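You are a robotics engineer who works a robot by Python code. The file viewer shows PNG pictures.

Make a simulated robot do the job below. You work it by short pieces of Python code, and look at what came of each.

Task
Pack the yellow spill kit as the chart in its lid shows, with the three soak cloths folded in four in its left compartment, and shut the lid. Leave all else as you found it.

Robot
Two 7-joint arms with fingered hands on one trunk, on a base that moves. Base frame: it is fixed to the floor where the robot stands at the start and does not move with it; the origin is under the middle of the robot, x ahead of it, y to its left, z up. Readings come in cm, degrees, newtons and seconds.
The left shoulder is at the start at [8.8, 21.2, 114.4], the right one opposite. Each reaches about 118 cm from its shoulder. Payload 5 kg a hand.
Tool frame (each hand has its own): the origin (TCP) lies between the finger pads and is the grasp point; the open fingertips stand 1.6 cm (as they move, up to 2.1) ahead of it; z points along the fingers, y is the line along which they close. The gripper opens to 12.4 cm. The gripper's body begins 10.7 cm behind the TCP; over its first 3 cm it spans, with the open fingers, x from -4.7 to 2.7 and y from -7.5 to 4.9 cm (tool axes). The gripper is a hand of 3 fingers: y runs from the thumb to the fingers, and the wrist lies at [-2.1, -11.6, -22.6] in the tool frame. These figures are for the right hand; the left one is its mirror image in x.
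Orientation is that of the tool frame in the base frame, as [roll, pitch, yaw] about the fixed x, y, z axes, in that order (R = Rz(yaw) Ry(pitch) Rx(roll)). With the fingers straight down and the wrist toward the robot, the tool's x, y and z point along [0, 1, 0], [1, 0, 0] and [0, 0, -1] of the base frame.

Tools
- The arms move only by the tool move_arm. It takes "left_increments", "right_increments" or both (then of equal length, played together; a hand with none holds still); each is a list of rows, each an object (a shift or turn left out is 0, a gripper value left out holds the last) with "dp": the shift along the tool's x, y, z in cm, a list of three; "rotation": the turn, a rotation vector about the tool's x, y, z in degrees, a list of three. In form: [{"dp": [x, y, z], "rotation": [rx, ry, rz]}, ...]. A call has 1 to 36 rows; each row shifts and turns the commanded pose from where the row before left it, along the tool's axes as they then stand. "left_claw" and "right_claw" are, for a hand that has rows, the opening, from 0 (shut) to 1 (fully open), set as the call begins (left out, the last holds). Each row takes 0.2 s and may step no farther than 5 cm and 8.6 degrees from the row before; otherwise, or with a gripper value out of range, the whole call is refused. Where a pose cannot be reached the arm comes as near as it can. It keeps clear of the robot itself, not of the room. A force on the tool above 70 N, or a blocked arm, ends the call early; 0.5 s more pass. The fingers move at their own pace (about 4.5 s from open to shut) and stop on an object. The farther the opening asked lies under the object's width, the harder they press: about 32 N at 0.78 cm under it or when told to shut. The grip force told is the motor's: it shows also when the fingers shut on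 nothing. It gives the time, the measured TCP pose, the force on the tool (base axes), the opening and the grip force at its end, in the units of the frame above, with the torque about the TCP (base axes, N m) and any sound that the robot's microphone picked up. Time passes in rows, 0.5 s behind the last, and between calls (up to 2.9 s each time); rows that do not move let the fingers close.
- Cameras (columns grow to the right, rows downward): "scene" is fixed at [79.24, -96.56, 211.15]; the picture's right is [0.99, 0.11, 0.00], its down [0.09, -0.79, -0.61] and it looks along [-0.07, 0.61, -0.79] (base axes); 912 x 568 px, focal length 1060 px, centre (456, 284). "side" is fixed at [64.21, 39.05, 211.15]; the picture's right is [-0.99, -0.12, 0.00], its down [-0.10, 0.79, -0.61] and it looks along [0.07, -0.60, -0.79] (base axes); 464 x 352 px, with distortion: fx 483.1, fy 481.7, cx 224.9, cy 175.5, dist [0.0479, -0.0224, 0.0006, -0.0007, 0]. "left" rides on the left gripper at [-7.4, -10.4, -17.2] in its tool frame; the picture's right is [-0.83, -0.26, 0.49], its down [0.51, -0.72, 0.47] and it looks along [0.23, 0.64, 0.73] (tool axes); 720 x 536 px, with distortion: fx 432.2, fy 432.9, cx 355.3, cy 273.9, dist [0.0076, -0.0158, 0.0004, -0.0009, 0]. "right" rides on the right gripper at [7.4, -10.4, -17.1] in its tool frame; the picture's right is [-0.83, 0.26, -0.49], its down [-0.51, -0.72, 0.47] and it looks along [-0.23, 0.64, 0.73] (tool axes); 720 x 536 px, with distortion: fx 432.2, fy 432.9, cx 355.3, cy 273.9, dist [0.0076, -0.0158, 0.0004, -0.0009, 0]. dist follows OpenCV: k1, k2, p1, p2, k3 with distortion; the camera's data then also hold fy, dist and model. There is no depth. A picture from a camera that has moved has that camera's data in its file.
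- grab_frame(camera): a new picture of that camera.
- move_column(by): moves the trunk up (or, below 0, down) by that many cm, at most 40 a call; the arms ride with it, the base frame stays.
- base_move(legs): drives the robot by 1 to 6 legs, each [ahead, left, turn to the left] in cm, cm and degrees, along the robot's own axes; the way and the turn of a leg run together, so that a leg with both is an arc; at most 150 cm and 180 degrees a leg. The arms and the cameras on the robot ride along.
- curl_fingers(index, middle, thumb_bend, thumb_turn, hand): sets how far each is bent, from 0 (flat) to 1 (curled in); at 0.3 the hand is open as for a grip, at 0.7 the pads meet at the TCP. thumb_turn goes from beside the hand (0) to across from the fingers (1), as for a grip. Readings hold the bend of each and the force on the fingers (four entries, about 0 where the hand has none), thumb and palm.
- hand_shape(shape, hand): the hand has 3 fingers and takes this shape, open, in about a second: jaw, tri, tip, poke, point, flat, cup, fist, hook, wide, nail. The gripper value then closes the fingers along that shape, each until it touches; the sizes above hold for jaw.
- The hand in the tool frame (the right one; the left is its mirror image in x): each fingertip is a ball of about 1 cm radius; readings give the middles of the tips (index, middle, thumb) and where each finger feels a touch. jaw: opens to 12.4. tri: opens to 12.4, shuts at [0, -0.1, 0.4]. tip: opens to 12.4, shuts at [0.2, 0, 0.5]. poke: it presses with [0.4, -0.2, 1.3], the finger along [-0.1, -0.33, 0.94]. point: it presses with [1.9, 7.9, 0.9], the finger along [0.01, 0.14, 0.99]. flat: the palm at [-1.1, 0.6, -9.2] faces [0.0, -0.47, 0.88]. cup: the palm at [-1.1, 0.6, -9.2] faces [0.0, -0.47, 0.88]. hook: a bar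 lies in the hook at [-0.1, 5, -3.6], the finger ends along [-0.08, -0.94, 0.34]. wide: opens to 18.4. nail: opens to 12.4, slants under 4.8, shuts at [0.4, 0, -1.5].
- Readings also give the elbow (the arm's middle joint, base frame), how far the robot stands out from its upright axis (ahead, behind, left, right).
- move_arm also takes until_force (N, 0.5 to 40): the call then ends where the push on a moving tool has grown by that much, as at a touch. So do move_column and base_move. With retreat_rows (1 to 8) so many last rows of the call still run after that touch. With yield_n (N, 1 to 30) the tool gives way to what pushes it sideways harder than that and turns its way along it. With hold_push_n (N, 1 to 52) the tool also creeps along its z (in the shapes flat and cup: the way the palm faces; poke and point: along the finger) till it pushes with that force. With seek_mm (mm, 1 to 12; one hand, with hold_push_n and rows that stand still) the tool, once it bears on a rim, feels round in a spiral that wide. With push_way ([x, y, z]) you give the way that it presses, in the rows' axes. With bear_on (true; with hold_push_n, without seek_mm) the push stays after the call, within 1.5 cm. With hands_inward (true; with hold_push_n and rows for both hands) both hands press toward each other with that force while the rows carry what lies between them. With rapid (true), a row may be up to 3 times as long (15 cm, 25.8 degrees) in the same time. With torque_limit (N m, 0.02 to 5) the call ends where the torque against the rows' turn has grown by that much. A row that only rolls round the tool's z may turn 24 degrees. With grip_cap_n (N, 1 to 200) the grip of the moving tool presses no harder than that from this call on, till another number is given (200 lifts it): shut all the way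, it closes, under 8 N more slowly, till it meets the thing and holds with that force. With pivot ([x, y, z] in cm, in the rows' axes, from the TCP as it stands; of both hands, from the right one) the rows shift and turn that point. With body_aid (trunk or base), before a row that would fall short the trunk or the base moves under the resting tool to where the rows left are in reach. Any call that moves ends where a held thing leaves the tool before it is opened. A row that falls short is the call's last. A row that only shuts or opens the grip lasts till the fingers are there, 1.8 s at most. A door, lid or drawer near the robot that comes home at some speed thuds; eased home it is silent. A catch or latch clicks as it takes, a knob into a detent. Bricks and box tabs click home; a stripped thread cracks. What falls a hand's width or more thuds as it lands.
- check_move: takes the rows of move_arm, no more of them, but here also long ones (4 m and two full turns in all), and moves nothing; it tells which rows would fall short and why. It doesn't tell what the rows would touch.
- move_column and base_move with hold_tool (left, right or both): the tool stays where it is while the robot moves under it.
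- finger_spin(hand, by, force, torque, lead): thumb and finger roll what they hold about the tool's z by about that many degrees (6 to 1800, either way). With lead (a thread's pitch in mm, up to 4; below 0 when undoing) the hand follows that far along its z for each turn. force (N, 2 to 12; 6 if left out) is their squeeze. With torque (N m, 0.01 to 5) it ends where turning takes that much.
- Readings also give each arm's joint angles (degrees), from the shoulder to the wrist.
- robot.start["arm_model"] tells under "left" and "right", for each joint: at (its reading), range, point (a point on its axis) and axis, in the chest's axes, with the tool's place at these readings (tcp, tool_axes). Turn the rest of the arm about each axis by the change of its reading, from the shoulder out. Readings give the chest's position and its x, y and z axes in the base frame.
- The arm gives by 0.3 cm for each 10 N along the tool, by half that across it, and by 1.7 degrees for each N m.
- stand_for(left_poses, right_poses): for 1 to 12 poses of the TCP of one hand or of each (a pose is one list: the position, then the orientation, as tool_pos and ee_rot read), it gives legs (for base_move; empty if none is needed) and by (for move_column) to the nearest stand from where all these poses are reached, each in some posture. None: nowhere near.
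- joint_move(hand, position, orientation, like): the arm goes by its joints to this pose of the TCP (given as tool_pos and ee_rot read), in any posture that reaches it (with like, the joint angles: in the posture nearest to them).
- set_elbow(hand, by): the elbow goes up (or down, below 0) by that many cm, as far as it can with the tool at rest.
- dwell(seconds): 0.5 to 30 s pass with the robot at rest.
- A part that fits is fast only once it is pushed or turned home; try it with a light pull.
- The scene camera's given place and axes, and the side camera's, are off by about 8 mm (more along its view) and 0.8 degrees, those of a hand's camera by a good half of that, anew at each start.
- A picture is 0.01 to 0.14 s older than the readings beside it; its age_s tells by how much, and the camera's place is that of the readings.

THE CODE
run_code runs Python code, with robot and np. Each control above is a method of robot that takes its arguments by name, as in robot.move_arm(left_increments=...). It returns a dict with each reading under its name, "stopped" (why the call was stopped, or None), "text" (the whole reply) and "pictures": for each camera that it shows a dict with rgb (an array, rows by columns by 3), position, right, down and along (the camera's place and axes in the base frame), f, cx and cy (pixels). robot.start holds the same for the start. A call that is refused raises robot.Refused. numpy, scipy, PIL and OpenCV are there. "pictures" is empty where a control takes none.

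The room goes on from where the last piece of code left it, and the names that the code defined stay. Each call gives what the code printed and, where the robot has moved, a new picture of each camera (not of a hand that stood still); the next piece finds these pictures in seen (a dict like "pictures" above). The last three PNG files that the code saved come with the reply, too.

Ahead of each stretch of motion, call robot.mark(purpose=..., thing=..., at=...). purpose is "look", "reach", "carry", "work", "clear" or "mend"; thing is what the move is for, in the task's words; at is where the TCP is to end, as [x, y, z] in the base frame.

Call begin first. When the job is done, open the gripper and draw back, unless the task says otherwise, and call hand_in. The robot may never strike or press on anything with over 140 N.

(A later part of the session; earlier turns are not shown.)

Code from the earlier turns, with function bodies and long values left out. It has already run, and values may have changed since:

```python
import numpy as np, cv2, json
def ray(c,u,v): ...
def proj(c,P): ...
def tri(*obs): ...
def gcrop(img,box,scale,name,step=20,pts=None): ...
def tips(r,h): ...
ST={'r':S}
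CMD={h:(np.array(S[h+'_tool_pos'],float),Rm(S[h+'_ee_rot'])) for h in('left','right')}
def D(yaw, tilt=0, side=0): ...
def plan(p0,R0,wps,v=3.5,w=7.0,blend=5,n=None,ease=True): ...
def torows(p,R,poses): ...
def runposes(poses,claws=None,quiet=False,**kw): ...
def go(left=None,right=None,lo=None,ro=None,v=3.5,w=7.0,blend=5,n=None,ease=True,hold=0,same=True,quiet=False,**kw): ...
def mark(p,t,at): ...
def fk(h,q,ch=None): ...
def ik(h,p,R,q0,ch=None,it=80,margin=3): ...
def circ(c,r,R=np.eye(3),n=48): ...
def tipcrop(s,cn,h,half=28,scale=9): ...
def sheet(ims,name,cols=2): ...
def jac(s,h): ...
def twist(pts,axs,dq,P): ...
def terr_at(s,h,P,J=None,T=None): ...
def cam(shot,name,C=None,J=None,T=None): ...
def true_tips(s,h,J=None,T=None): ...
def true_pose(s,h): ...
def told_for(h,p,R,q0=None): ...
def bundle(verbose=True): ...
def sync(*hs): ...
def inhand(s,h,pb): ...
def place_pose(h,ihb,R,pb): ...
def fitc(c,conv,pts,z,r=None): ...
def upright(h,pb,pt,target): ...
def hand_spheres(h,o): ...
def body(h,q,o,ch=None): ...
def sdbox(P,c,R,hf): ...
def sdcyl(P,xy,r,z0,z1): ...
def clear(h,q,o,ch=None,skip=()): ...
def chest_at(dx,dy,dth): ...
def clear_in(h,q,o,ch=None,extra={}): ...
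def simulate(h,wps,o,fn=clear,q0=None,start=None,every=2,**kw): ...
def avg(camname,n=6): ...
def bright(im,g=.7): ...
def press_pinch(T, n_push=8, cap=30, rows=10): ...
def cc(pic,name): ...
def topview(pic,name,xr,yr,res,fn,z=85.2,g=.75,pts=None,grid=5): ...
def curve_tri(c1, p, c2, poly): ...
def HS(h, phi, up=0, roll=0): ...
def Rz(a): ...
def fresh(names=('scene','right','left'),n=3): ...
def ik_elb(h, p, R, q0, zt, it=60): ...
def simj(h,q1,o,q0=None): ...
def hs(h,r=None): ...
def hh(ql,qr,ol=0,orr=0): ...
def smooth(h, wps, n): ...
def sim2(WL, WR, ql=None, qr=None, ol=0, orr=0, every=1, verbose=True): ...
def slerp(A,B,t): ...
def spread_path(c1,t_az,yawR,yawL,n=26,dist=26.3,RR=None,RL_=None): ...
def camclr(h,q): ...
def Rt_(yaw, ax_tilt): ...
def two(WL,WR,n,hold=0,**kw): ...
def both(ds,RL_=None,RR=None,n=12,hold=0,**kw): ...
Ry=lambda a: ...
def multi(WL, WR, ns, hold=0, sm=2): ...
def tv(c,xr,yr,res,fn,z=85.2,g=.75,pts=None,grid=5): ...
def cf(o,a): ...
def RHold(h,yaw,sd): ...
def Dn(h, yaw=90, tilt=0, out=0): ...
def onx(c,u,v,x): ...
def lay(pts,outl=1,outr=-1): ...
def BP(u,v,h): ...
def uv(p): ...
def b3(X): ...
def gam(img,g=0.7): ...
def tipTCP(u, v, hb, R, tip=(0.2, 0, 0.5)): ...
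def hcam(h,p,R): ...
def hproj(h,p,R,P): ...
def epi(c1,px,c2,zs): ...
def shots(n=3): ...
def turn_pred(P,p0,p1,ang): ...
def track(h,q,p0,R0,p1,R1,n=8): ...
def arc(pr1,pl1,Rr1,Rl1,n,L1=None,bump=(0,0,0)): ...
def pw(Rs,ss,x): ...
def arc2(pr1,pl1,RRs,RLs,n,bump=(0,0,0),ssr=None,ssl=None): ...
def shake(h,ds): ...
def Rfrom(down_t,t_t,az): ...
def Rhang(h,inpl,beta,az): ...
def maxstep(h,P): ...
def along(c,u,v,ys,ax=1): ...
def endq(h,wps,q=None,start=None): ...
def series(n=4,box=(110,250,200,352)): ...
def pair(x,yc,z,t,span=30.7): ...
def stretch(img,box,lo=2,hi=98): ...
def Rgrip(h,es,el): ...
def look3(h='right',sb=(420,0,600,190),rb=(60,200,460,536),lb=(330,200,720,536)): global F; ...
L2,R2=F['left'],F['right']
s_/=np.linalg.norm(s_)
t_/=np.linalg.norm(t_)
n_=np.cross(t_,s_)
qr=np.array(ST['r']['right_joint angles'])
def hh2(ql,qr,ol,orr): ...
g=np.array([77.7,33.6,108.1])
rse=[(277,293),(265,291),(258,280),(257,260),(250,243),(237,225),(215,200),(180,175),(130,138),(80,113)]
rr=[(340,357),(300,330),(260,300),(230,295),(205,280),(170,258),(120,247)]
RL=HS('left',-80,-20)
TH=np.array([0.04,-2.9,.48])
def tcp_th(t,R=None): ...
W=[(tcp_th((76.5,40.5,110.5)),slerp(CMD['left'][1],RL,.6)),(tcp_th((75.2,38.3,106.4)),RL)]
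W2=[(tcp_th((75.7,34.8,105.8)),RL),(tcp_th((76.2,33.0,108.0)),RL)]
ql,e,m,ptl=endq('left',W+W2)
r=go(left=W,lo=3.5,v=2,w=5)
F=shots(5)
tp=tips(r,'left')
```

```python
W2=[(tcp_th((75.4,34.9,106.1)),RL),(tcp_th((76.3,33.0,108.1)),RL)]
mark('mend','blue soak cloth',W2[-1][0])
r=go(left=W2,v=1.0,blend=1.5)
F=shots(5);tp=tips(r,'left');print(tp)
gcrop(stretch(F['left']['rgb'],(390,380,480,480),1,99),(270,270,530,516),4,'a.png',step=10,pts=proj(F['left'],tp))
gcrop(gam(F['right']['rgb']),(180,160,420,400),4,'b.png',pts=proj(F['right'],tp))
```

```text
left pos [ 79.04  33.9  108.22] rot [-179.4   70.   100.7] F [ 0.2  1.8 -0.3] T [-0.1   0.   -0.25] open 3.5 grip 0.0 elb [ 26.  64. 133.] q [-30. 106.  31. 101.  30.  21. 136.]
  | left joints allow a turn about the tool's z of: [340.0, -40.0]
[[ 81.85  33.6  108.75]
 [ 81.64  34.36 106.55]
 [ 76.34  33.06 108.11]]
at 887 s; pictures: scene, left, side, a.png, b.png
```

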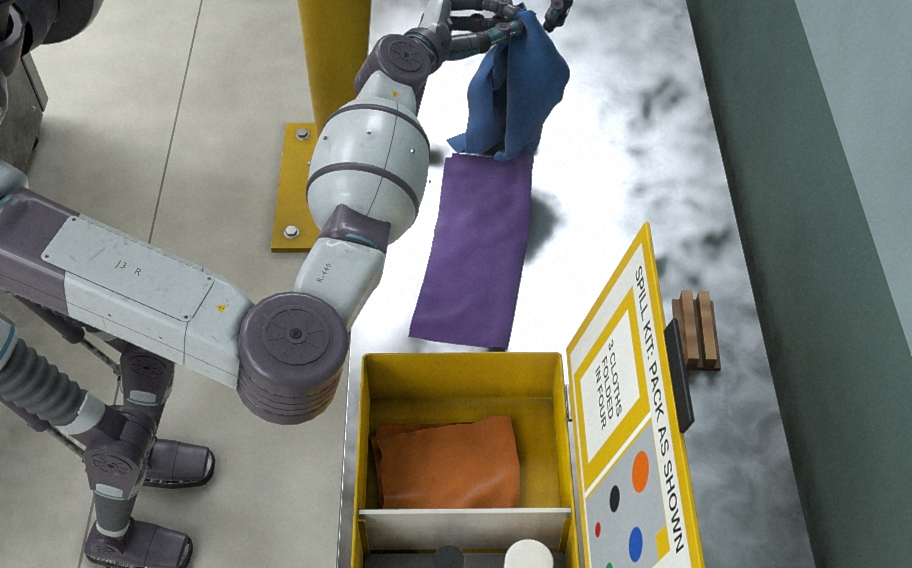

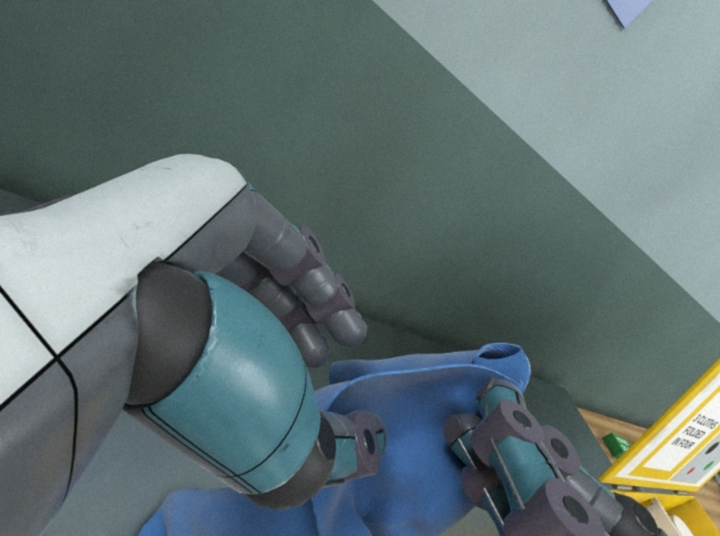

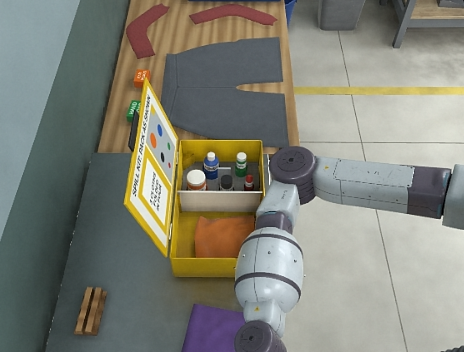

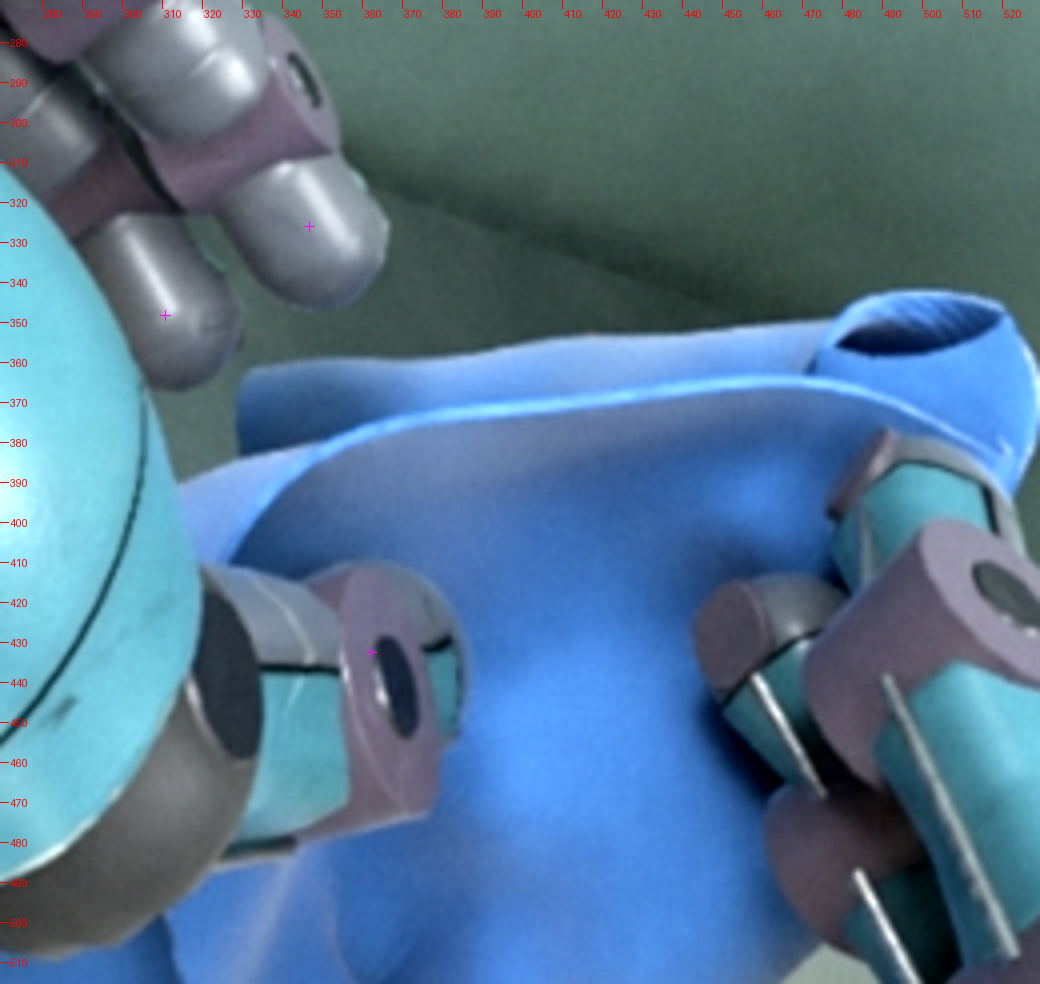

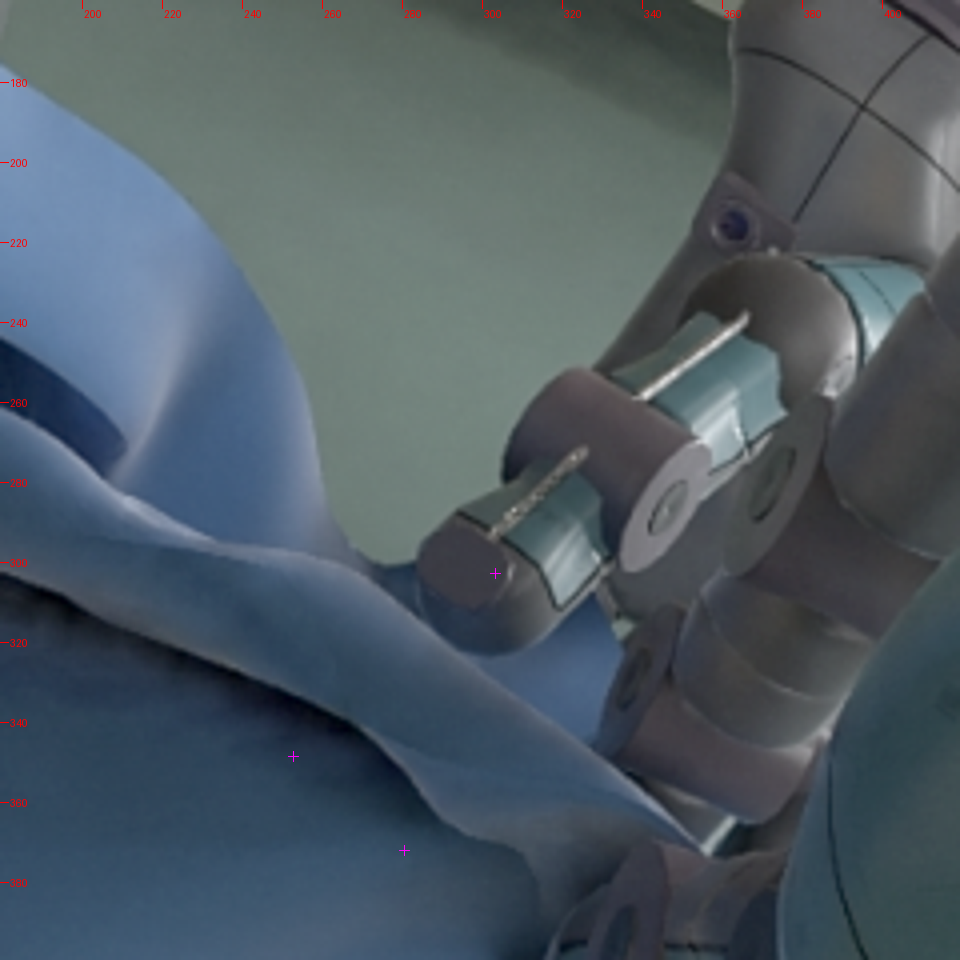

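```python
L2,R2=F['left'],F['right']
lle=[(322,418),(328,408),(345,387),(370,375),(420,369),(470,364)]
for p in [(328,308),(332,315),(335,321)]: print('long',p,curve_tri(R2,p,L2,lle))
for p in [(262,285),(268,297),(276,300),(283,300)]:
    o,d=ray(R2,*p);print('short',p,[(o+d*(x-o[0])/d[0]).round(1).tolist() for x in(77,78,79)])
for p in [(315,390),(330,384),(350,379)]:
    o,d=ray(L2,*p);print('sil',p,[(o+d*(x-o[0])/d[0]).round(1).tolist() for x in(77.5,78.5,79.5)])
for p in [(345,387),(370,375),(420,369)]:
    o,d=ray(L2,*p);print('le',p,[(o+d*(x-o[0])/d[0]).round(1).tolist() for x in(77,77.5,78,78.5)])
```

```text
long (328, 308) (array([ 77.11,  35.11, 109.66]), 0.01)
long (332, 315) (array([ 77.25,  34.75, 110.06]), 0.01)
long (335, 321) (array([ 77.37,  34.48, 110.36]), 0.0)
short (262, 285) [[77.0, 34.1, 105.5], [78.0, 35.8, 105.4], [79.0, 37.5, 105.2]]
short (268, 297) [[77.0, 33.1, 106.2], [78.0, 34.8, 106.1], [79.0, 36.5, 106.0]]
short (276, 300) [[77.0, 33.2, 106.6], [78.0, 34.9, 106.6], [79.0, 36.5, 106.5]]
short (283, 300) [[77.0, 33.5, 107.0], [78.0, 35.2, 107.0], [79.0, 36.9, 106.9]]
sil (315, 390) [[77.5, 35.7, 108.4], [78.5, 34.8, 107.2], [79.5, 33.9, 106.0]]
sil (330, 384) [[77.5, 35.4, 109.1], [78.5, 34.5, 108.0], [79.5, 33.5, 106.8]]
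sil (350, 379) [[77.5, 34.9, 109.8], [78.5, 33.9, 108.7], [79.5, 32.9, 107.6]]
le (345, 387) [[77.0, 35.2, 109.8], [77.5, 34.7, 109.2], [78.0, 34.2, 108.6], [78.5, 33.7, 108.1]]
le (370, 375) [[77.0, 34.8, 110.9], [77.5, 34.3, 110.4], [78.0, 33.8, 109.9], [78.5, 33.2, 109.4]]
le (420, 369) [[77.0, 33.2, 112.2], [77.5, 32.6, 111.8], [78.0, 32.0, 111.3], [78.5, 31.4, 110.9]]
at 887 s; pictures: none, as the robot has not moved
```

```python
RL=HS('left',-80,-42);p1=tcp_th((76.8,31.9,108.4))
ql,e,m,ptl=endq('left',[(p1,RL)]);print(ql.round(0),e,m,hh2(ql,qr,3.5,0))
mark('mend','blue soak cloth',p1)
r=go(left=[(p1,RL)],v=1.0,w=5)
F=shots(3)
gcrop(stretch(F['left']['rgb'],(390,380,480,480),1,99),(270,270,530,516),4,'a.png',step=10,pts=proj(F['left'],tips(r,'left')))
gcrop(gam(F['right']['rgb']),(180,160,420,400),4,'b.png',pts=proj(F['right'],tips(r,'left')))
```

```text
[-12. 121.  11. 105.  19.  10. 145.] 0.0 7.1 (1.9, 12, array([ 76.9,  32. , 108.5,   1. ]), 0, array([ 76.1,  28.9, 110.7,   1. ]))
left pos [ 79.58  32.69 108.7 ] rot [-179.7   48.   100.2] F [ 0.3  1.3 -0.3] T [-0.16  0.01 -0.19] open 3.5 grip 0.0 elb [ 29.  60. 145.] q [-12. 121.  10. 105.  21.  11. 144.]
  | left joints allow a turn about the tool's z of: [360.0, -30.0]
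at 889 s; pictures: scene, left, side, a.png, b.png
```

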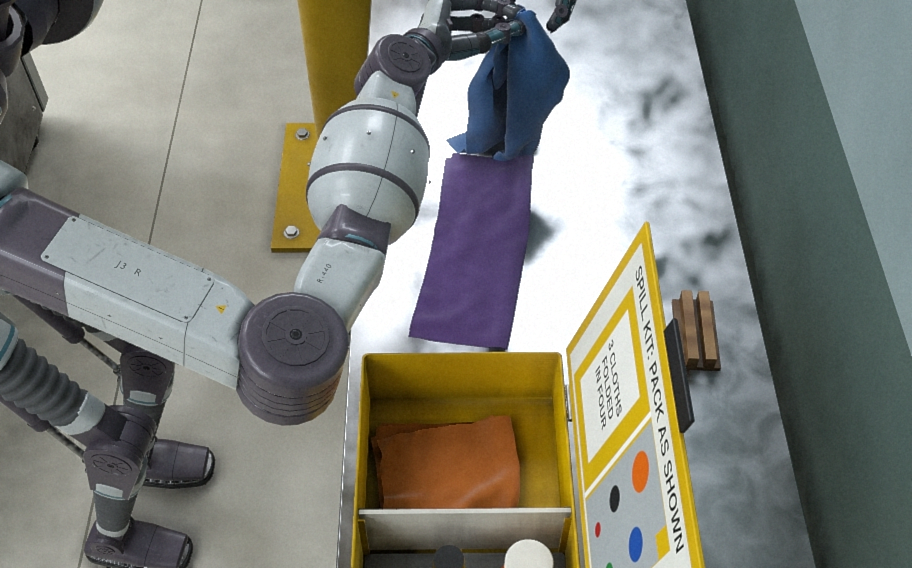

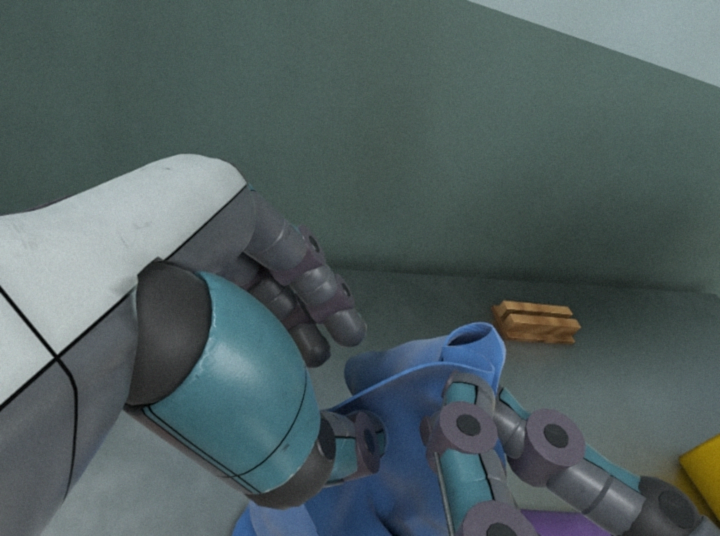

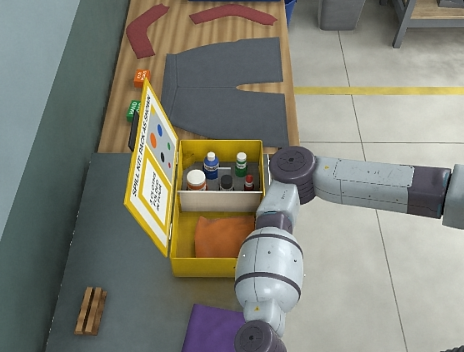

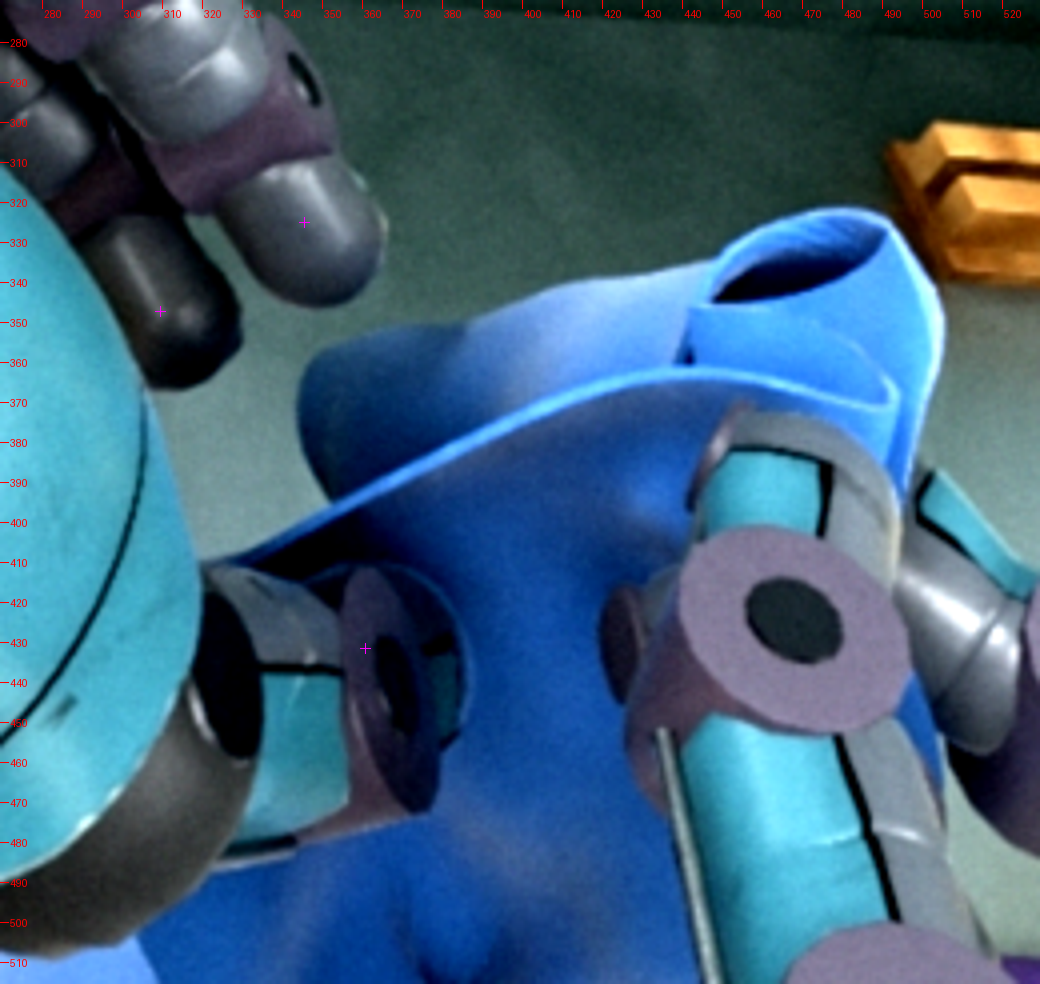

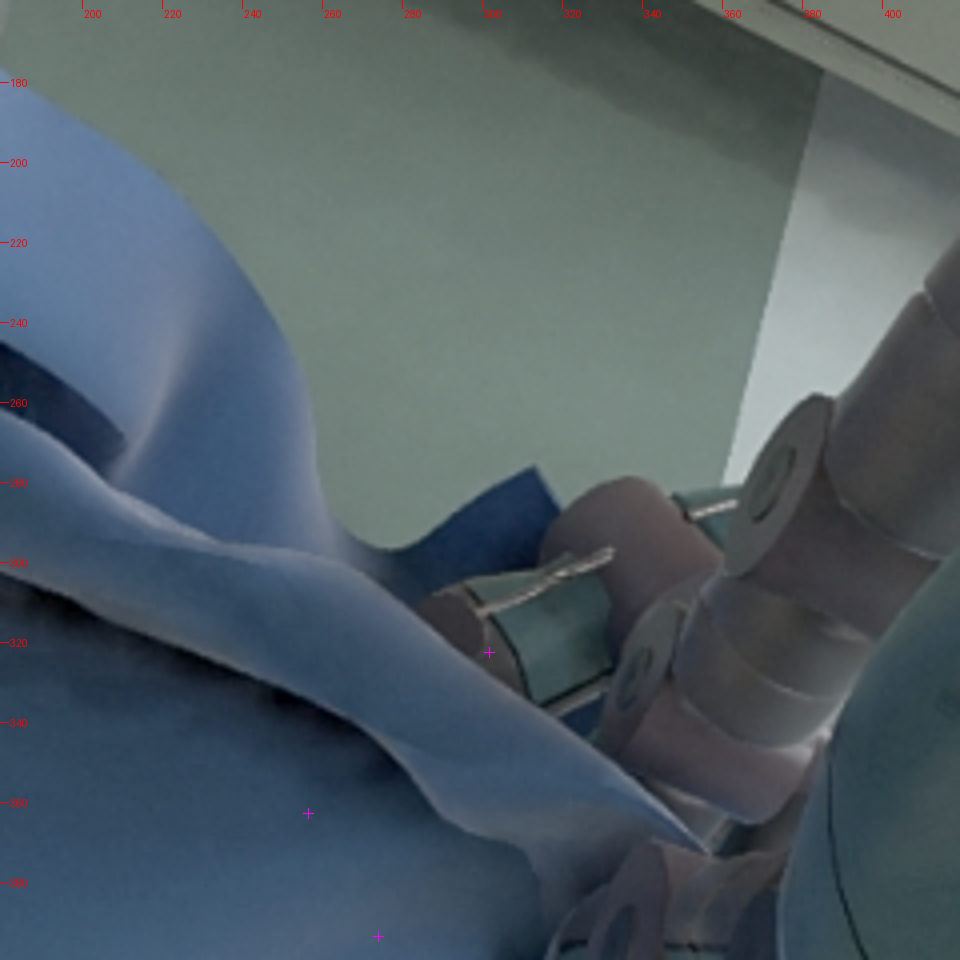

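```python
p,R=CMD['left']
P_=[(p-R[:,1]*1.3*min(1,k/6),R) for k in range(1,10)]
r=runposes({'left':P_},{'left':0},grip_cap_n=30);print(r['left_fingertips'])
F=shots(3)
gcrop(stretch(F['left']['rgb'],(390,380,480,480),1,99),(270,270,530,516),4,'a.png',step=10,pts=proj(F['left'],tips(r,'left')))
gcrop(gam(F['right']['rgb']),(180,160,420,400),4,'b.png',pts=proj(F['right'],tips(r,'left')))
```

```text
left pos [ 78.32  32.49 108.74] rot [-179.7   48.   100.2] F [ 0.6  1.3 -0.2] T [-0.15  0.04 -0.24] open 0.0 grip 29.7 elb [ 28.  60. 146.] q [ -9. 121.   9. 107.  21.  10. 143.]
  | left joints allow a turn about the tool's z of: [360.0, -30.0]
[[-0.79, 0.63, 0.59], [1.58, 0.41, 0.44], [0.04, -1.02, 0.49]]
at 891 s; pictures: scene, left, side, a.png, b.png
```

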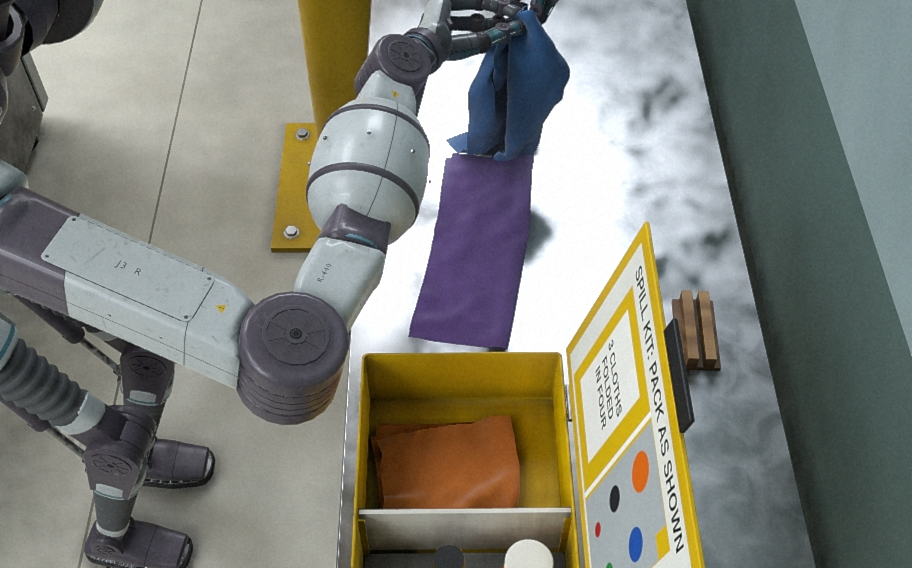

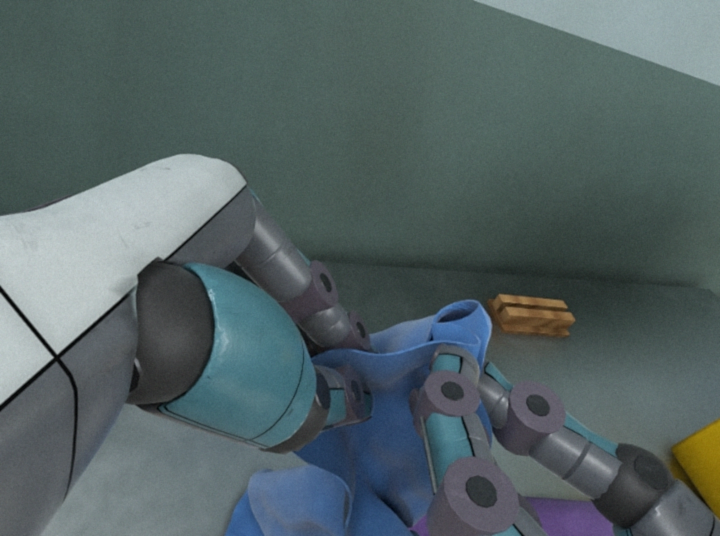

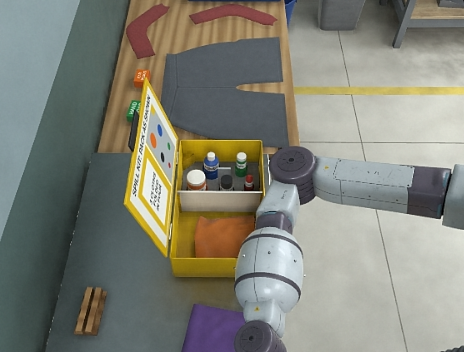

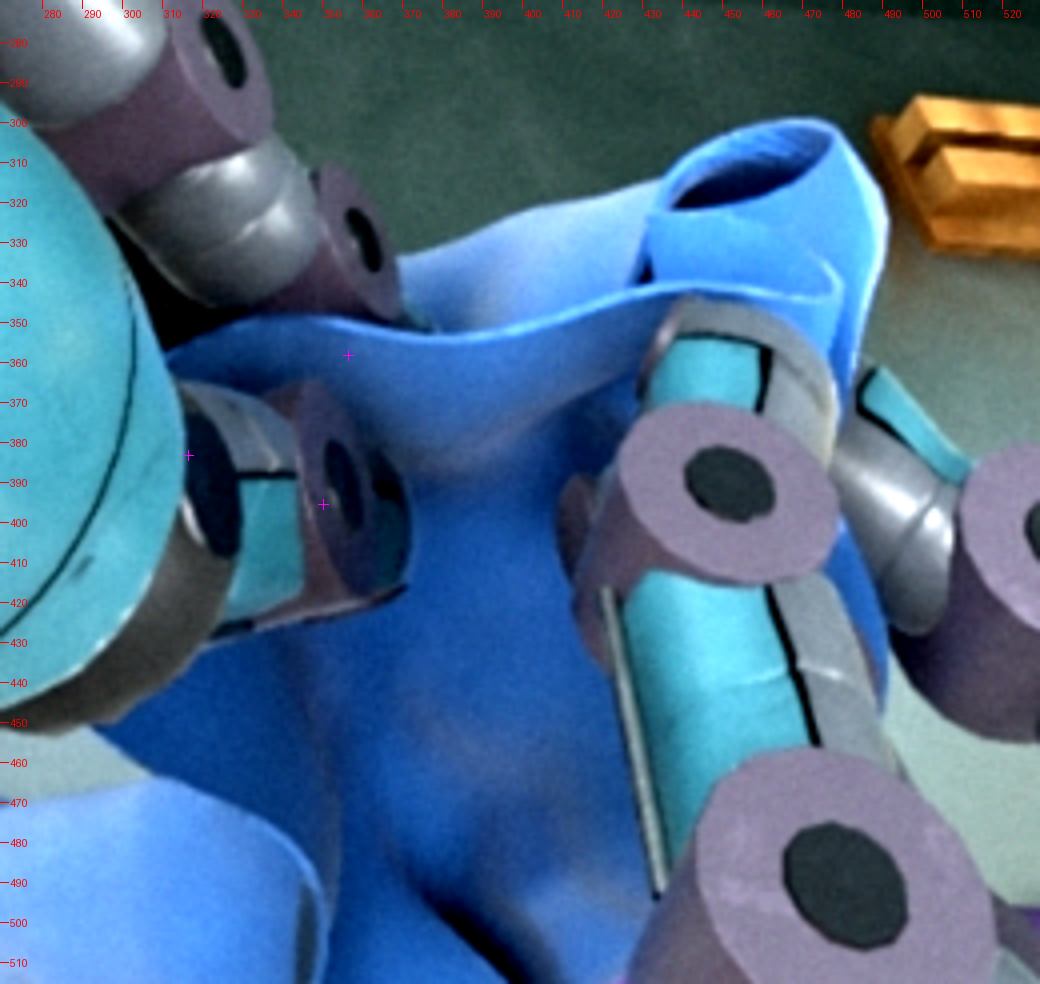

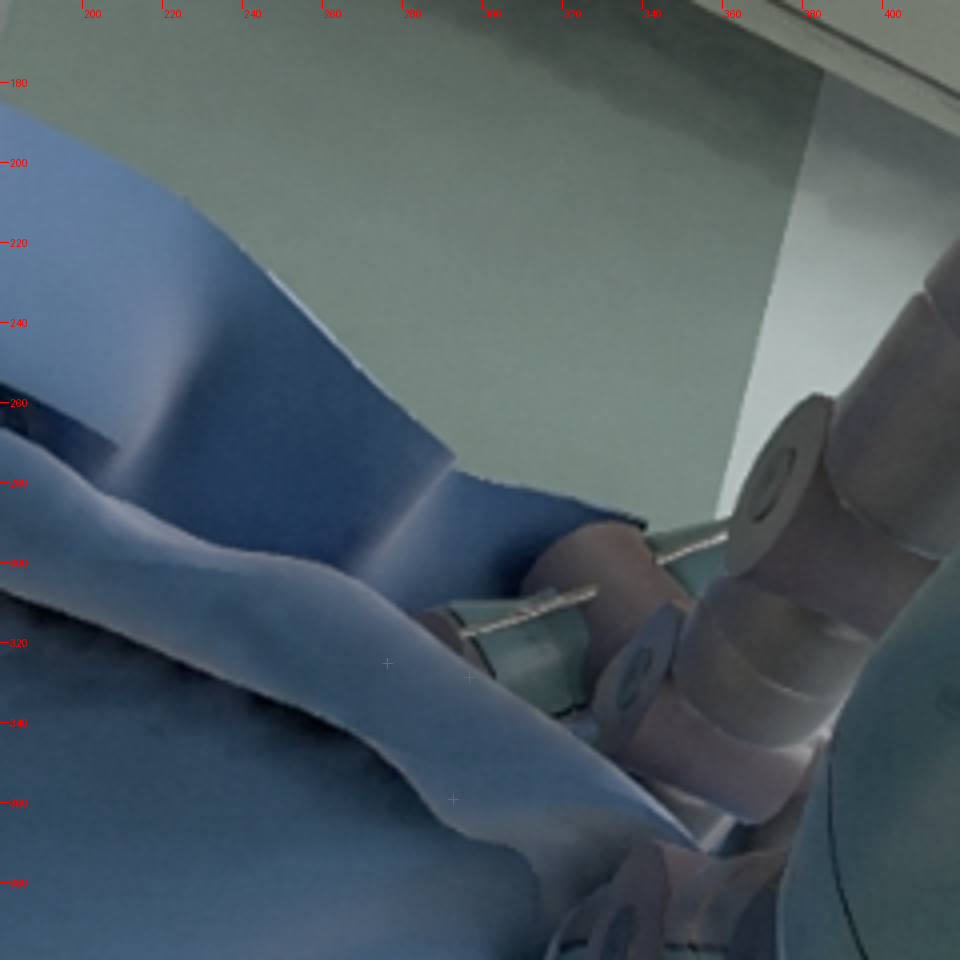

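```python
pl,Rl=CMD['left'];pr,Rr=CMD['right']
RLh=Rhang('left',38,0,62);RRw=HS('right',58,-28)
Rmid=D(125,40,0)
WL=[(pl+[.3,1,2],slerp(Rl,RLh,.04)),(np.array([78,33,119.]),slerp(Rl,RLh,.5)),(np.array([78,31,125.5]),RLh)]
WR=[(pr-Rr[:,2]*5+[0,-1,0],slerp(Rr,Rmid,.05)),(np.array([66,17,108.]),Rmid),(np.array([66,12,101.]),RRw)]
A,B=multi(WL,WR,[4,14,13])
print(maxstep('left',A),maxstep('right',B),len(A))
sim2(A,B,orr=4.5,every=5)
```

```text
(np.float64(0.59), np.float64(3.56)) (np.float64(1.38), np.float64(6.29)) 33
0 L [ 78.  33. 109.] [ -9. 121.   8. 107.  21.  10. 143.] [ 28.  60. 146.] R [ 76.  28. 112.] [ 99.  20. -85. 108.  13. -27. -20.] [ 56. -36. 115.] hh 0.8
5 L [ 79.  33. 111.] [ -5. 126.   4. 107.  20.  11. 144.] [ 28.  58. 150.] R [ 71.  24. 112.] [ 92.  23. -79. 118.  11. -35. -14.] [ 53. -39. 110.] hh 6.7
10 L [ 78.  33. 114.] [  0. 136.  -1. 108.  16.  10. 142.] [ 29.  52. 157.] R [ 69.  21. 110.] [ 76.  20. -66. 123.   6. -49.   4.] [ 48. -37. 100.] hh 9.7
15 L [ 78.  33. 117.] [  4. 144.  -2. 110.  -4.   9. 155.] [ 28.  47. 162.] R [ 67.  19. 109.] [ 64.  15. -55. 128.   2. -62.  22.] [ 43. -33.  92.] hh 13.7
20 L [ 78.  33. 120.] [  6. 144.   0. 109. -31.  12. 169.] [ 27.  47. 163.] R [ 66.  16. 107.] [ 52.   9. -46. 130.  -2. -70.  39.] [ 35. -29.  86.] hh 18.6
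25 L [ 78.  32. 122.] [  8. 144.   4. 108. -47.  17. 169.] [ 26.  47. 163.] R [ 66.  14. 104.] [ 39.   2. -39. 131. -11. -69.  56.] [ 25. -23.  81.] hh 24.5
30 L [ 78.  31. 125.] [  8. 144.  10. 108. -62.  25. 169.] [ 25.  47. 164.] R [ 66.  12. 102.] [ 27.  -8. -32. 131. -16. -68.  73.] [ 16. -15.  80.] hh 28.9
32 L [ 78.  31. 126.] [  8. 144.  11. 108. -66.  27. 169.] [ 25.  47. 164.] R [ 66.  12. 101.] [ 25. -10. -31. 131. -17. -68.  76.] [ 15. -13.  80.] hh 29.3
{'Rbox': (6.5, 9), 'hh': (0.8, 0), 'ikL': (-8.6, 32), 'ikR': (-0.0, 0)}
at 891 s; pictures: none, as the robot has not moved
```

```python
res=robot.check_move(left_increments=torows(*CMD['left'],A),right_increments=torows(*CMD['right'],B));print(res['text'])
ql=np.array(ST['r']['left_joint angles'])
for q0 in ([130,70,-120,105,60,-40,90],[110,80,-100,105,60,-20,90],[60,95,-60,105,30,5,120]):
    q,e,pts_=ik('left',*CMD['left'],np.array(q0,float),it=200);print(q.round(0),round(e,2),pts_[3].round(0))
    q2,e2,m,p2=endq('left',WL,q=q);print('   ->',q2.round(0),e2,m,p2[3].round(0))
```

```text
left hand would fall short: row 20, 21, 22, 23, 25, 27, 29, 31 (row 20: joint 2, 7 at its end (1 is at the shoulder); short by 0.6 cm and 4.0 degrees; another posture of the arm reaches the last pose; with body_aid the robot looks for a place from which the rows are in reach)
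left fingertips at the last pose, as now bent (base frame): [[78.3, 30.3, 124.4], [79.0, 32.0, 126.0], [77.4, 31.7, 125.3]]
right fingertips at the last pose, as now bent (base frame): [[67.0, 12.4, 101.5], [66.3, 11.7, 99.7], [65.2, 13.1, 101.0]]
[ 132.   79. -116.  107.  105.  -24.   44.] 0.01 [ 23.  65. 129.]
   -> [ 155.   60. -117.  117.   64.  -70.   21.] 0.0 7.3 [ 33.  59. 143.]
[117.  80. -99. 107. 102. -27.  46.] 0.0 [ 23.  66. 127.]
   -> [141.  62. -99. 117.  61. -77.  17.] 0.0 6.8 [ 34.  60. 138.]
[-10. 120.   9. 107.  18.   9. 146.] 0.0 [ 28.  60. 145.]
   -> [  8. 144.  11. 108. -66.  27. 169.] 8.6 7.1 [ 25.  47. 164.]
at 891 s; pictures: scene, side
```

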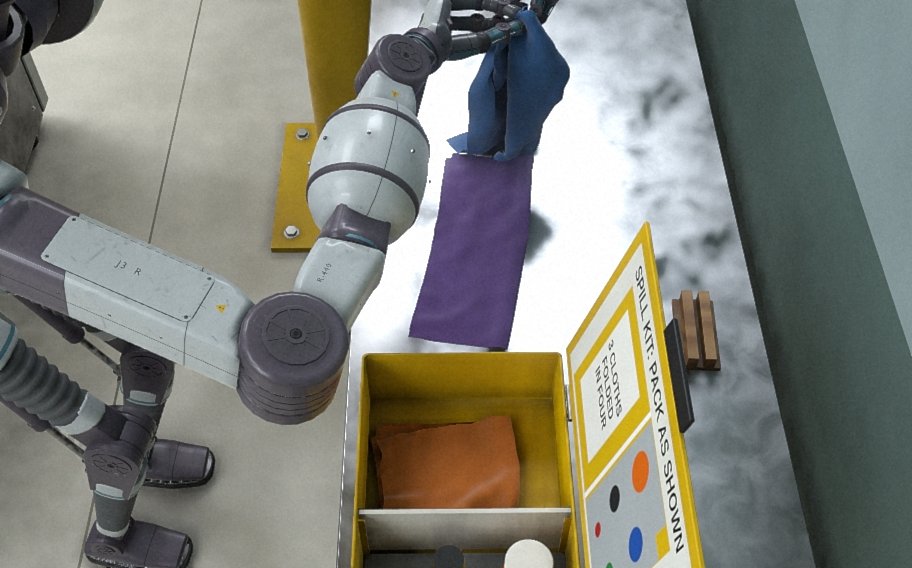

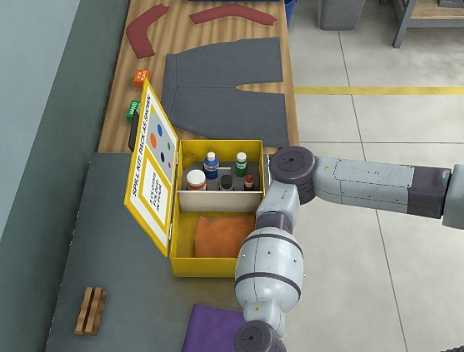

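```python
def selfmotion(h,q,p,R,dz=-1,n=400,step=1.5):
    q=np.array(q,float);out=[];prev=None
    for i in range(n):
        P,Q,pts,axs=fk(h,q);J=np.concatenate([np.cross(axs,P-pts).T,30*axs.T]);v=np.linalg.svd(J)[2][-1]
        if prev is None:
            if (fk(h,q+v*.5)[2][3][2]-pts[3][2])*dz<0: v=-v
        elif v@prev<0: v=-v
        prev=v;q,e,pts=ik(h,p,R,q+v*step,it=10);out.append((q.copy(),pts[3].copy(),e))
        if e>.3: break
    return out
o=selfmotion('left',ST['r']['left_joint angles'],*CMD['left'],n=220)
for q,el,e in o[::15]: print(q.round(0),el.round(0),round(e,2))
```

```text
[ -9. 120.   9. 107.  20.  10. 144.] [ 28.  60. 145.] 0.0
[-10. 118.  11. 107.   4.   9. 159.] [ 27.  61. 144.] 0.0
[-11. 117.  13. 107.  -7.   9. 169.] [ 27.  62. 143.] 0.0
[-11. 116.  14. 107.  -9.   9. 171.] [ 27.  62. 143.] 0.0
[-11. 116.  14. 107. -12.   9. 173.] [ 27.  62. 143.] 0.01
[-11. 116.  14. 107. -14.   9. 175.] [ 27.  62. 142.] 0.01
[-12. 115.  15. 107. -16.   9. 177.] [ 27.  62. 142.] 0.01
[-12. 115.  15. 107. -18.   9. 179.] [ 26.  62. 142.] 0.01
[-12. 115.  16. 107. -20.  10. 181.] [ 26.  62. 142.] 0.02
[-11. 116.  13. 107.  -8.   9. 170.] [ 27.  62. 143.] 0.0
[-11. 116.  14. 107. -11.   9. 172.] [ 27.  62. 143.] 0.0
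[-11. 116.  14. 107. -13.   9. 174.] [ 27.  62. 142.] 0.01
[-12. 116.  15. 107. -15.   9. 176.] [ 27.  62. 142.] 0.01
[-12. 115.  15. 107. -17.   9. 178.] [ 27.  62. 142.] 0.01
[-12. 115.  16. 107. -19.  10. 180.] [ 26.  62. 142.] 0.02
at 891 s; pictures: none, as the robot has not moved
```

```python
pl,Rl=CMD['left']
for phi,up,pm in[(-55,-42,(78,35,112)),(-45,-42,(77,35,113)),(-45,-30,(77,35,114)),(-35,-40,(76,35,114)),(-50,-25,(77,34,118))]:
  for mid in (D(125,0,10),D(110,20,5)):
    WL=[(np.array(pm,float),HS('left',phi,up)),(np.array([77.5,33,120.]),mid),(np.array([78,31,125.5]),RLh)]
    qs=[endq('left',WL[:k])[:2] for k in(1,2,3)]
    P_=plan(pl,Rl,WL,3.5,7,4)
    t=robot.check_move(left_increments=torows(pl,Rl,P_[:36]))['text'].split('\n')[0][:150]
    print(phi,up,len(P_),[(q.round(0).tolist(),e) for q,e in qs],'\n    ',t)
```

```text
-55 -42 23 [([1.0, 118.0, 5.0, 119.0, 28.0, -20.0, 151.0], np.float64(0.0)), ([-6.0, 144.0, 26.0, 107.0, 89.0, -66.0, 85.0], np.float64(0.0)), ([3.0, 139.0, 24.0, 117.0, 72.0, -45.0, 33.0], np.float64(0.0))] 
     every row is in reach
-55 -42 21 [([1.0, 118.0, 5.0, 119.0, 28.0, -20.0, 151.0], np.float64(0.0)), ([3.0, 144.0, 14.0, 123.0, 54.0, -50.0, 107.0], np.float64(0.0)), ([5.0, 144.0, 19.0, 117.0, 73.0, -39.0, 35.0], np.float64(0.0))] 
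     every row is in reach
-45 -42 24 [([3.0, 118.0, 6.0, 124.0, 30.0, -33.0, 155.0], np.float64(0.0)), ([-6.0, 144.0, 26.0, 107.0, 89.0, -66.0, 85.0], np.float64(0.0)), ([3.0, 139.0, 24.0, 117.0, 72.0, -45.0, 33.0], np.float64(0.0))] 
     every row is in reach
-45 -42 22 [([3.0, 118.0, 6.0, 124.0, 30.0, -33.0, 155.0], np.float64(0.0)), ([3.0, 144.0, 14.0, 123.0, 54.0, -50.0, 107.0], np.float64(0.0)), ([5.0, 144.0, 19.0, 117.0, 73.0, -39.0, 35.0], np.float64(0.0))] 
     every row is in reach
-45 -30 26 [([-2.0, 102.0, 15.0, 125.0, 21.0, -34.0, 154.0], np.float64(0.0)), ([-6.0, 144.0, 26.0, 107.0, 89.0, -66.0, 85.0], np.float64(0.0)), ([3.0, 139.0, 24.0, 117.0, 72.0, -45.0, 33.0], np.float64(0.0))] 
     every row is in reach
-45 -30 24 [([-2.0, 102.0, 15.0, 125.0, 21.0, -34.0, 154.0], np.float64(0.0)), ([3.0, 144.0, 14.0, 123.0, 54.0, -50.0, 107.0], np.float64(0.0)), ([5.0, 144.0, 19.0, 117.0, 73.0, -39.0, 35.0], np.float64(0.0))] 
     every row is in reach
-35 -40 26 [([1.0, 116.0, 11.0, 129.0, 30.0, -47.0, 161.0], np.float64(0.0)), ([-6.0, 144.0, 26.0, 107.0, 89.0, -66.0, 85.0], np.float64(0.0)), ([3.0, 139.0, 24.0, 117.0, 72.0, -45.0, 33.0], np.float64(0.0))] 
     every row is in reach
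-35 -40 24 [([1.0, 116.0, 11.0, 129.0, 30.0, -47.0, 161.0], np.float64(0.0)), ([3.0, 144.0, 14.0, 123.0, 54.0, -50.0, 108.0], np.float64(0.0)), ([5.0, 144.0, 19.0, 117.0, 73.0, -39.0, 35.0], np.float64(0.0))] 
     every row is in reach
-50 -25 26 [([4.0, 100.0, 12.0, 124.0, 24.0, -27.0, 152.0], np.float64(0.0)), ([-6.0, 144.0, 26.0, 107.0, 89.0, -66.0, 85.0], np.float64(0.0)), ([3.0, 139.0, 24.0, 117.0, 72.0, -45.0, 33.0], np.float64(0.0))] 
     every row is in reach
-50 -25 24 [([4.0, 100.0, 12.0, 124.0, 24.0, -27.0, 152.0], np.float64(0.0)), ([3.0, 144.0, 14.0, 123.0, 54.0, -50.0, 107.0], np.float64(0.0)), ([5.0, 144.0, 19.0, 117.0, 73.0, -39.0, 35.0], np.float64(0.0))] 
     every row is in reach
at 891 s; pictures: scene, side
```

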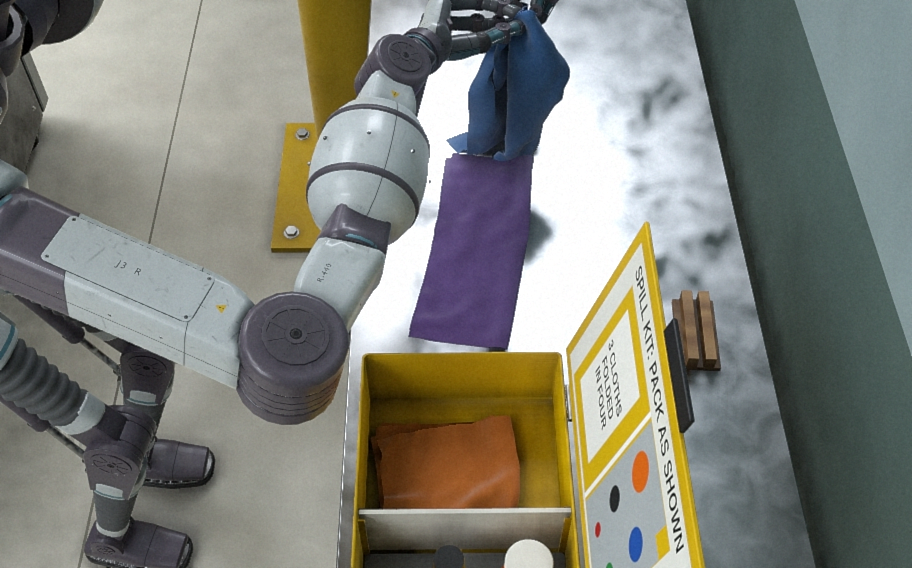

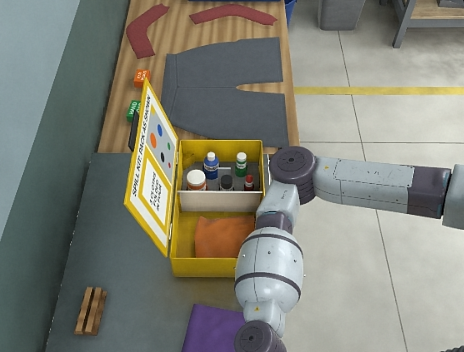

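```python
pl,Rl=CMD['left'];pr,Rr=CMD['right']
RLh=Rhang('left',38,0,66);RRw=HS('right',60,-32);Rmid=D(128,32,0)
WL=[(pl+[.3,1,1],Rl),(np.array([78.5,35,113.5]),HS('left',-55,-44)),(np.array([78,33,120.]),D(112,15,5)),(np.array([78,31,125.5]),RLh)]
WR=[(pr-Rr[:,2]*5+[0,-1.5,0],slerp(Rr,Rmid,.05)),(np.array([68,20,110.]),slerp(Rr,Rmid,.35)),(np.array([68,15,107.]),Rmid),(np.array([68,11,102.]),RRw)]
A,B=multi(WL,WR,[3,5,10,12])
A=[CMD['left']]*4+A;B=[CMD['right']]*4+B
print(maxstep('left',A),maxstep('right',B),len(A))
ql,qr=sim2(A,B,orr=4.5,every=5)
print(robot.check_move(left_increments=torows(*CMD['left'],A),right_increments=torows(*CMD['right'],B))['text'].split('\n')[0])
for q,el,e in selfmotion('left',ql,*A[-1],n=200)[::20]: print(q.round(0),el.round(0),round(e,2))
print(hproj('right',*B[-1],[[76,26,92],[78,28,105],[78,24,86]]))
```

```text
(np.float64(0.81), np.float64(5.29)) (np.float64(1.94), np.float64(6.58)) 36
0 L [ 78.  33. 109.] [ -9. 120.   9. 107.  21.  10. 143.] [ 28.  60. 145.] R [ 76.  28. 112.] [ 99.  19. -85. 108.  13. -27. -20.] [ 56. -36. 115.] hh 0.5
5 L [ 78.  33. 109.] [ -9. 121.   8. 107.  21.  10. 143.] [ 28.  60. 146.] R [ 75.  27. 112.] [ 98.  21. -84. 111.  13. -29. -19.] [ 55. -37. 115.] hh 2.6
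10 L [ 79.  34. 112.] [ -0. 122.   3. 114.  26.  -6. 149.] [ 25.  59. 149.] R [ 69.  22. 111.] [ 88.  24. -75. 122.  11. -42.  -7.] [ 52. -40. 107.] hh 9.7
15 L [ 78.  34. 115.] [  4. 141.  -2. 119.  34. -19. 150.] [ 27.  50. 160.] R [ 68.  18. 109.] [ 77.  22. -65. 126.  10. -55.  10.] [ 48. -39. 100.] hh 12.8
20 L [ 78.  33. 119.] [  3. 144.  10. 119.  62. -39. 109.] [ 28.  47. 162.] R [ 68.  16. 108.] [ 69.  19. -55. 127.  13. -68.  27.] [ 45. -36.  95.] hh 13.4
25 L [ 78.  32. 121.] [  2. 144.  17. 118.  65. -48.  85.] [ 29.  46. 162.] R [ 68.  14. 106.] [ 58.  14. -46. 128.   8. -73.  47.] [ 39. -33.  89.] hh 15.1
30 L [ 78.  32. 124.] [  3. 144.  19. 117.  68. -46.  60.] [ 29.  46. 162.] R [ 68.  12. 104.] [ 44.   6. -38. 130.  -4. -75.  67.] [ 30. -26.  83.] hh 18.4
35 L [ 78.  31. 126.] [  4. 144.  21. 117.  73. -44.  38.] [ 28.  46. 163.] R [ 68.  11. 102.] [ 35.  -2. -33. 130. -12. -77.  82.] [ 23. -19.  81.] hh 18.7
{'Rbox': (7.4, 12), 'hh': (0.5, 0), 'ikL': (-0.0, 0), 'ikR': (-0.0, 0)}
every row is in reach
[  3. 143.  22. 117.  73. -45.  38.] [ 28.  47. 162.] 0.01
[ -7. 130.  39. 117.  68. -60.  31.] [ 31.  54. 153.] 0.0
[-22. 123.  60. 117.  64. -71.  25.] [ 33.  58. 145.] 0.01
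[-40. 119.  82. 117.  59. -80.  20.] [ 35.  59. 138.] 0.0
[-57. 120. 103. 117.  55. -88.  15.] [ 38.  59. 132.] 0.0
[-63. 121. 110. 117.  53. -91.  13.] [ 38.  59. 129.] 0.0
[-63. 121. 110. 117.  53. -91.  13.] [ 38.  59. 129.] 0.0
[-63. 121. 110. 117.  53. -91.  13.] [ 38.  59. 129.] 0.0
[-63. 121. 110. 117.  53. -91.  13.] [ 38.  59. 129.] 0.0
[-63. 121. 110. 117.  53. -91.  13.] [ 38.  59. 129.] 0.0
[[234. 445.]
 [ 92. 344.]
 [292. 446.]]
at 891 s; pictures: scene, side
```

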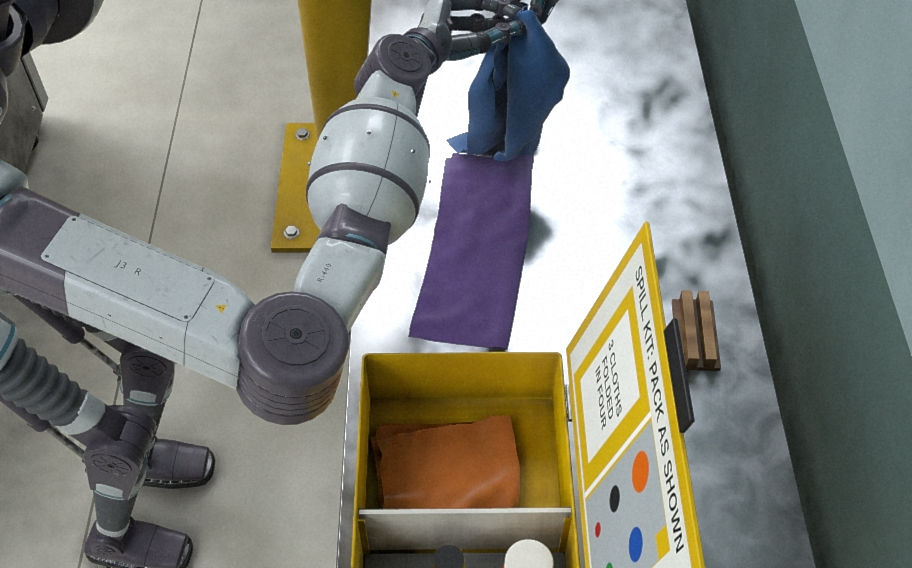

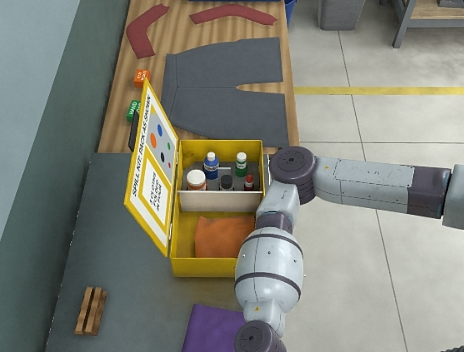

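```python
mark('work','blue soak cloth',A[-1][0])
r=runposes({'left':A,'right':B},{'right':4.2/12.4})
look3('left',sb=(420,0,620,200),rb=(0,200,420,536),lb=(330,100,720,536))
```

```text
left pos [ 77.95  30.99 125.37] rot [180.  -37.8  66.2] F [ 1.6  0.9 -1.2] T [-0.11  0.15 -0.04] open 0.0 grip 30.4 elb [ 30.  52. 156.] q [ -3. 134.  33. 117.  70. -55.  33.]
right pos [ 68.12  11.06 102.1 ] rot [-180.   -58.1   59.8] F [-2.8 -0.4 -0.6] T [ 0.07 -0.25 -0.18] open 4.12 grip 0.2 elb [ 32. -31.  85.] q [ 48.  13. -45. 130.  -8. -81. 103.]
  | left joints allow a turn about the tool's z of: [140.0, -90.0] | right joints allow a turn about the tool's z of: [50.0, -350.0]
at 902 s; pictures: scene, right, left, side, a.png, b.png, c.png
```

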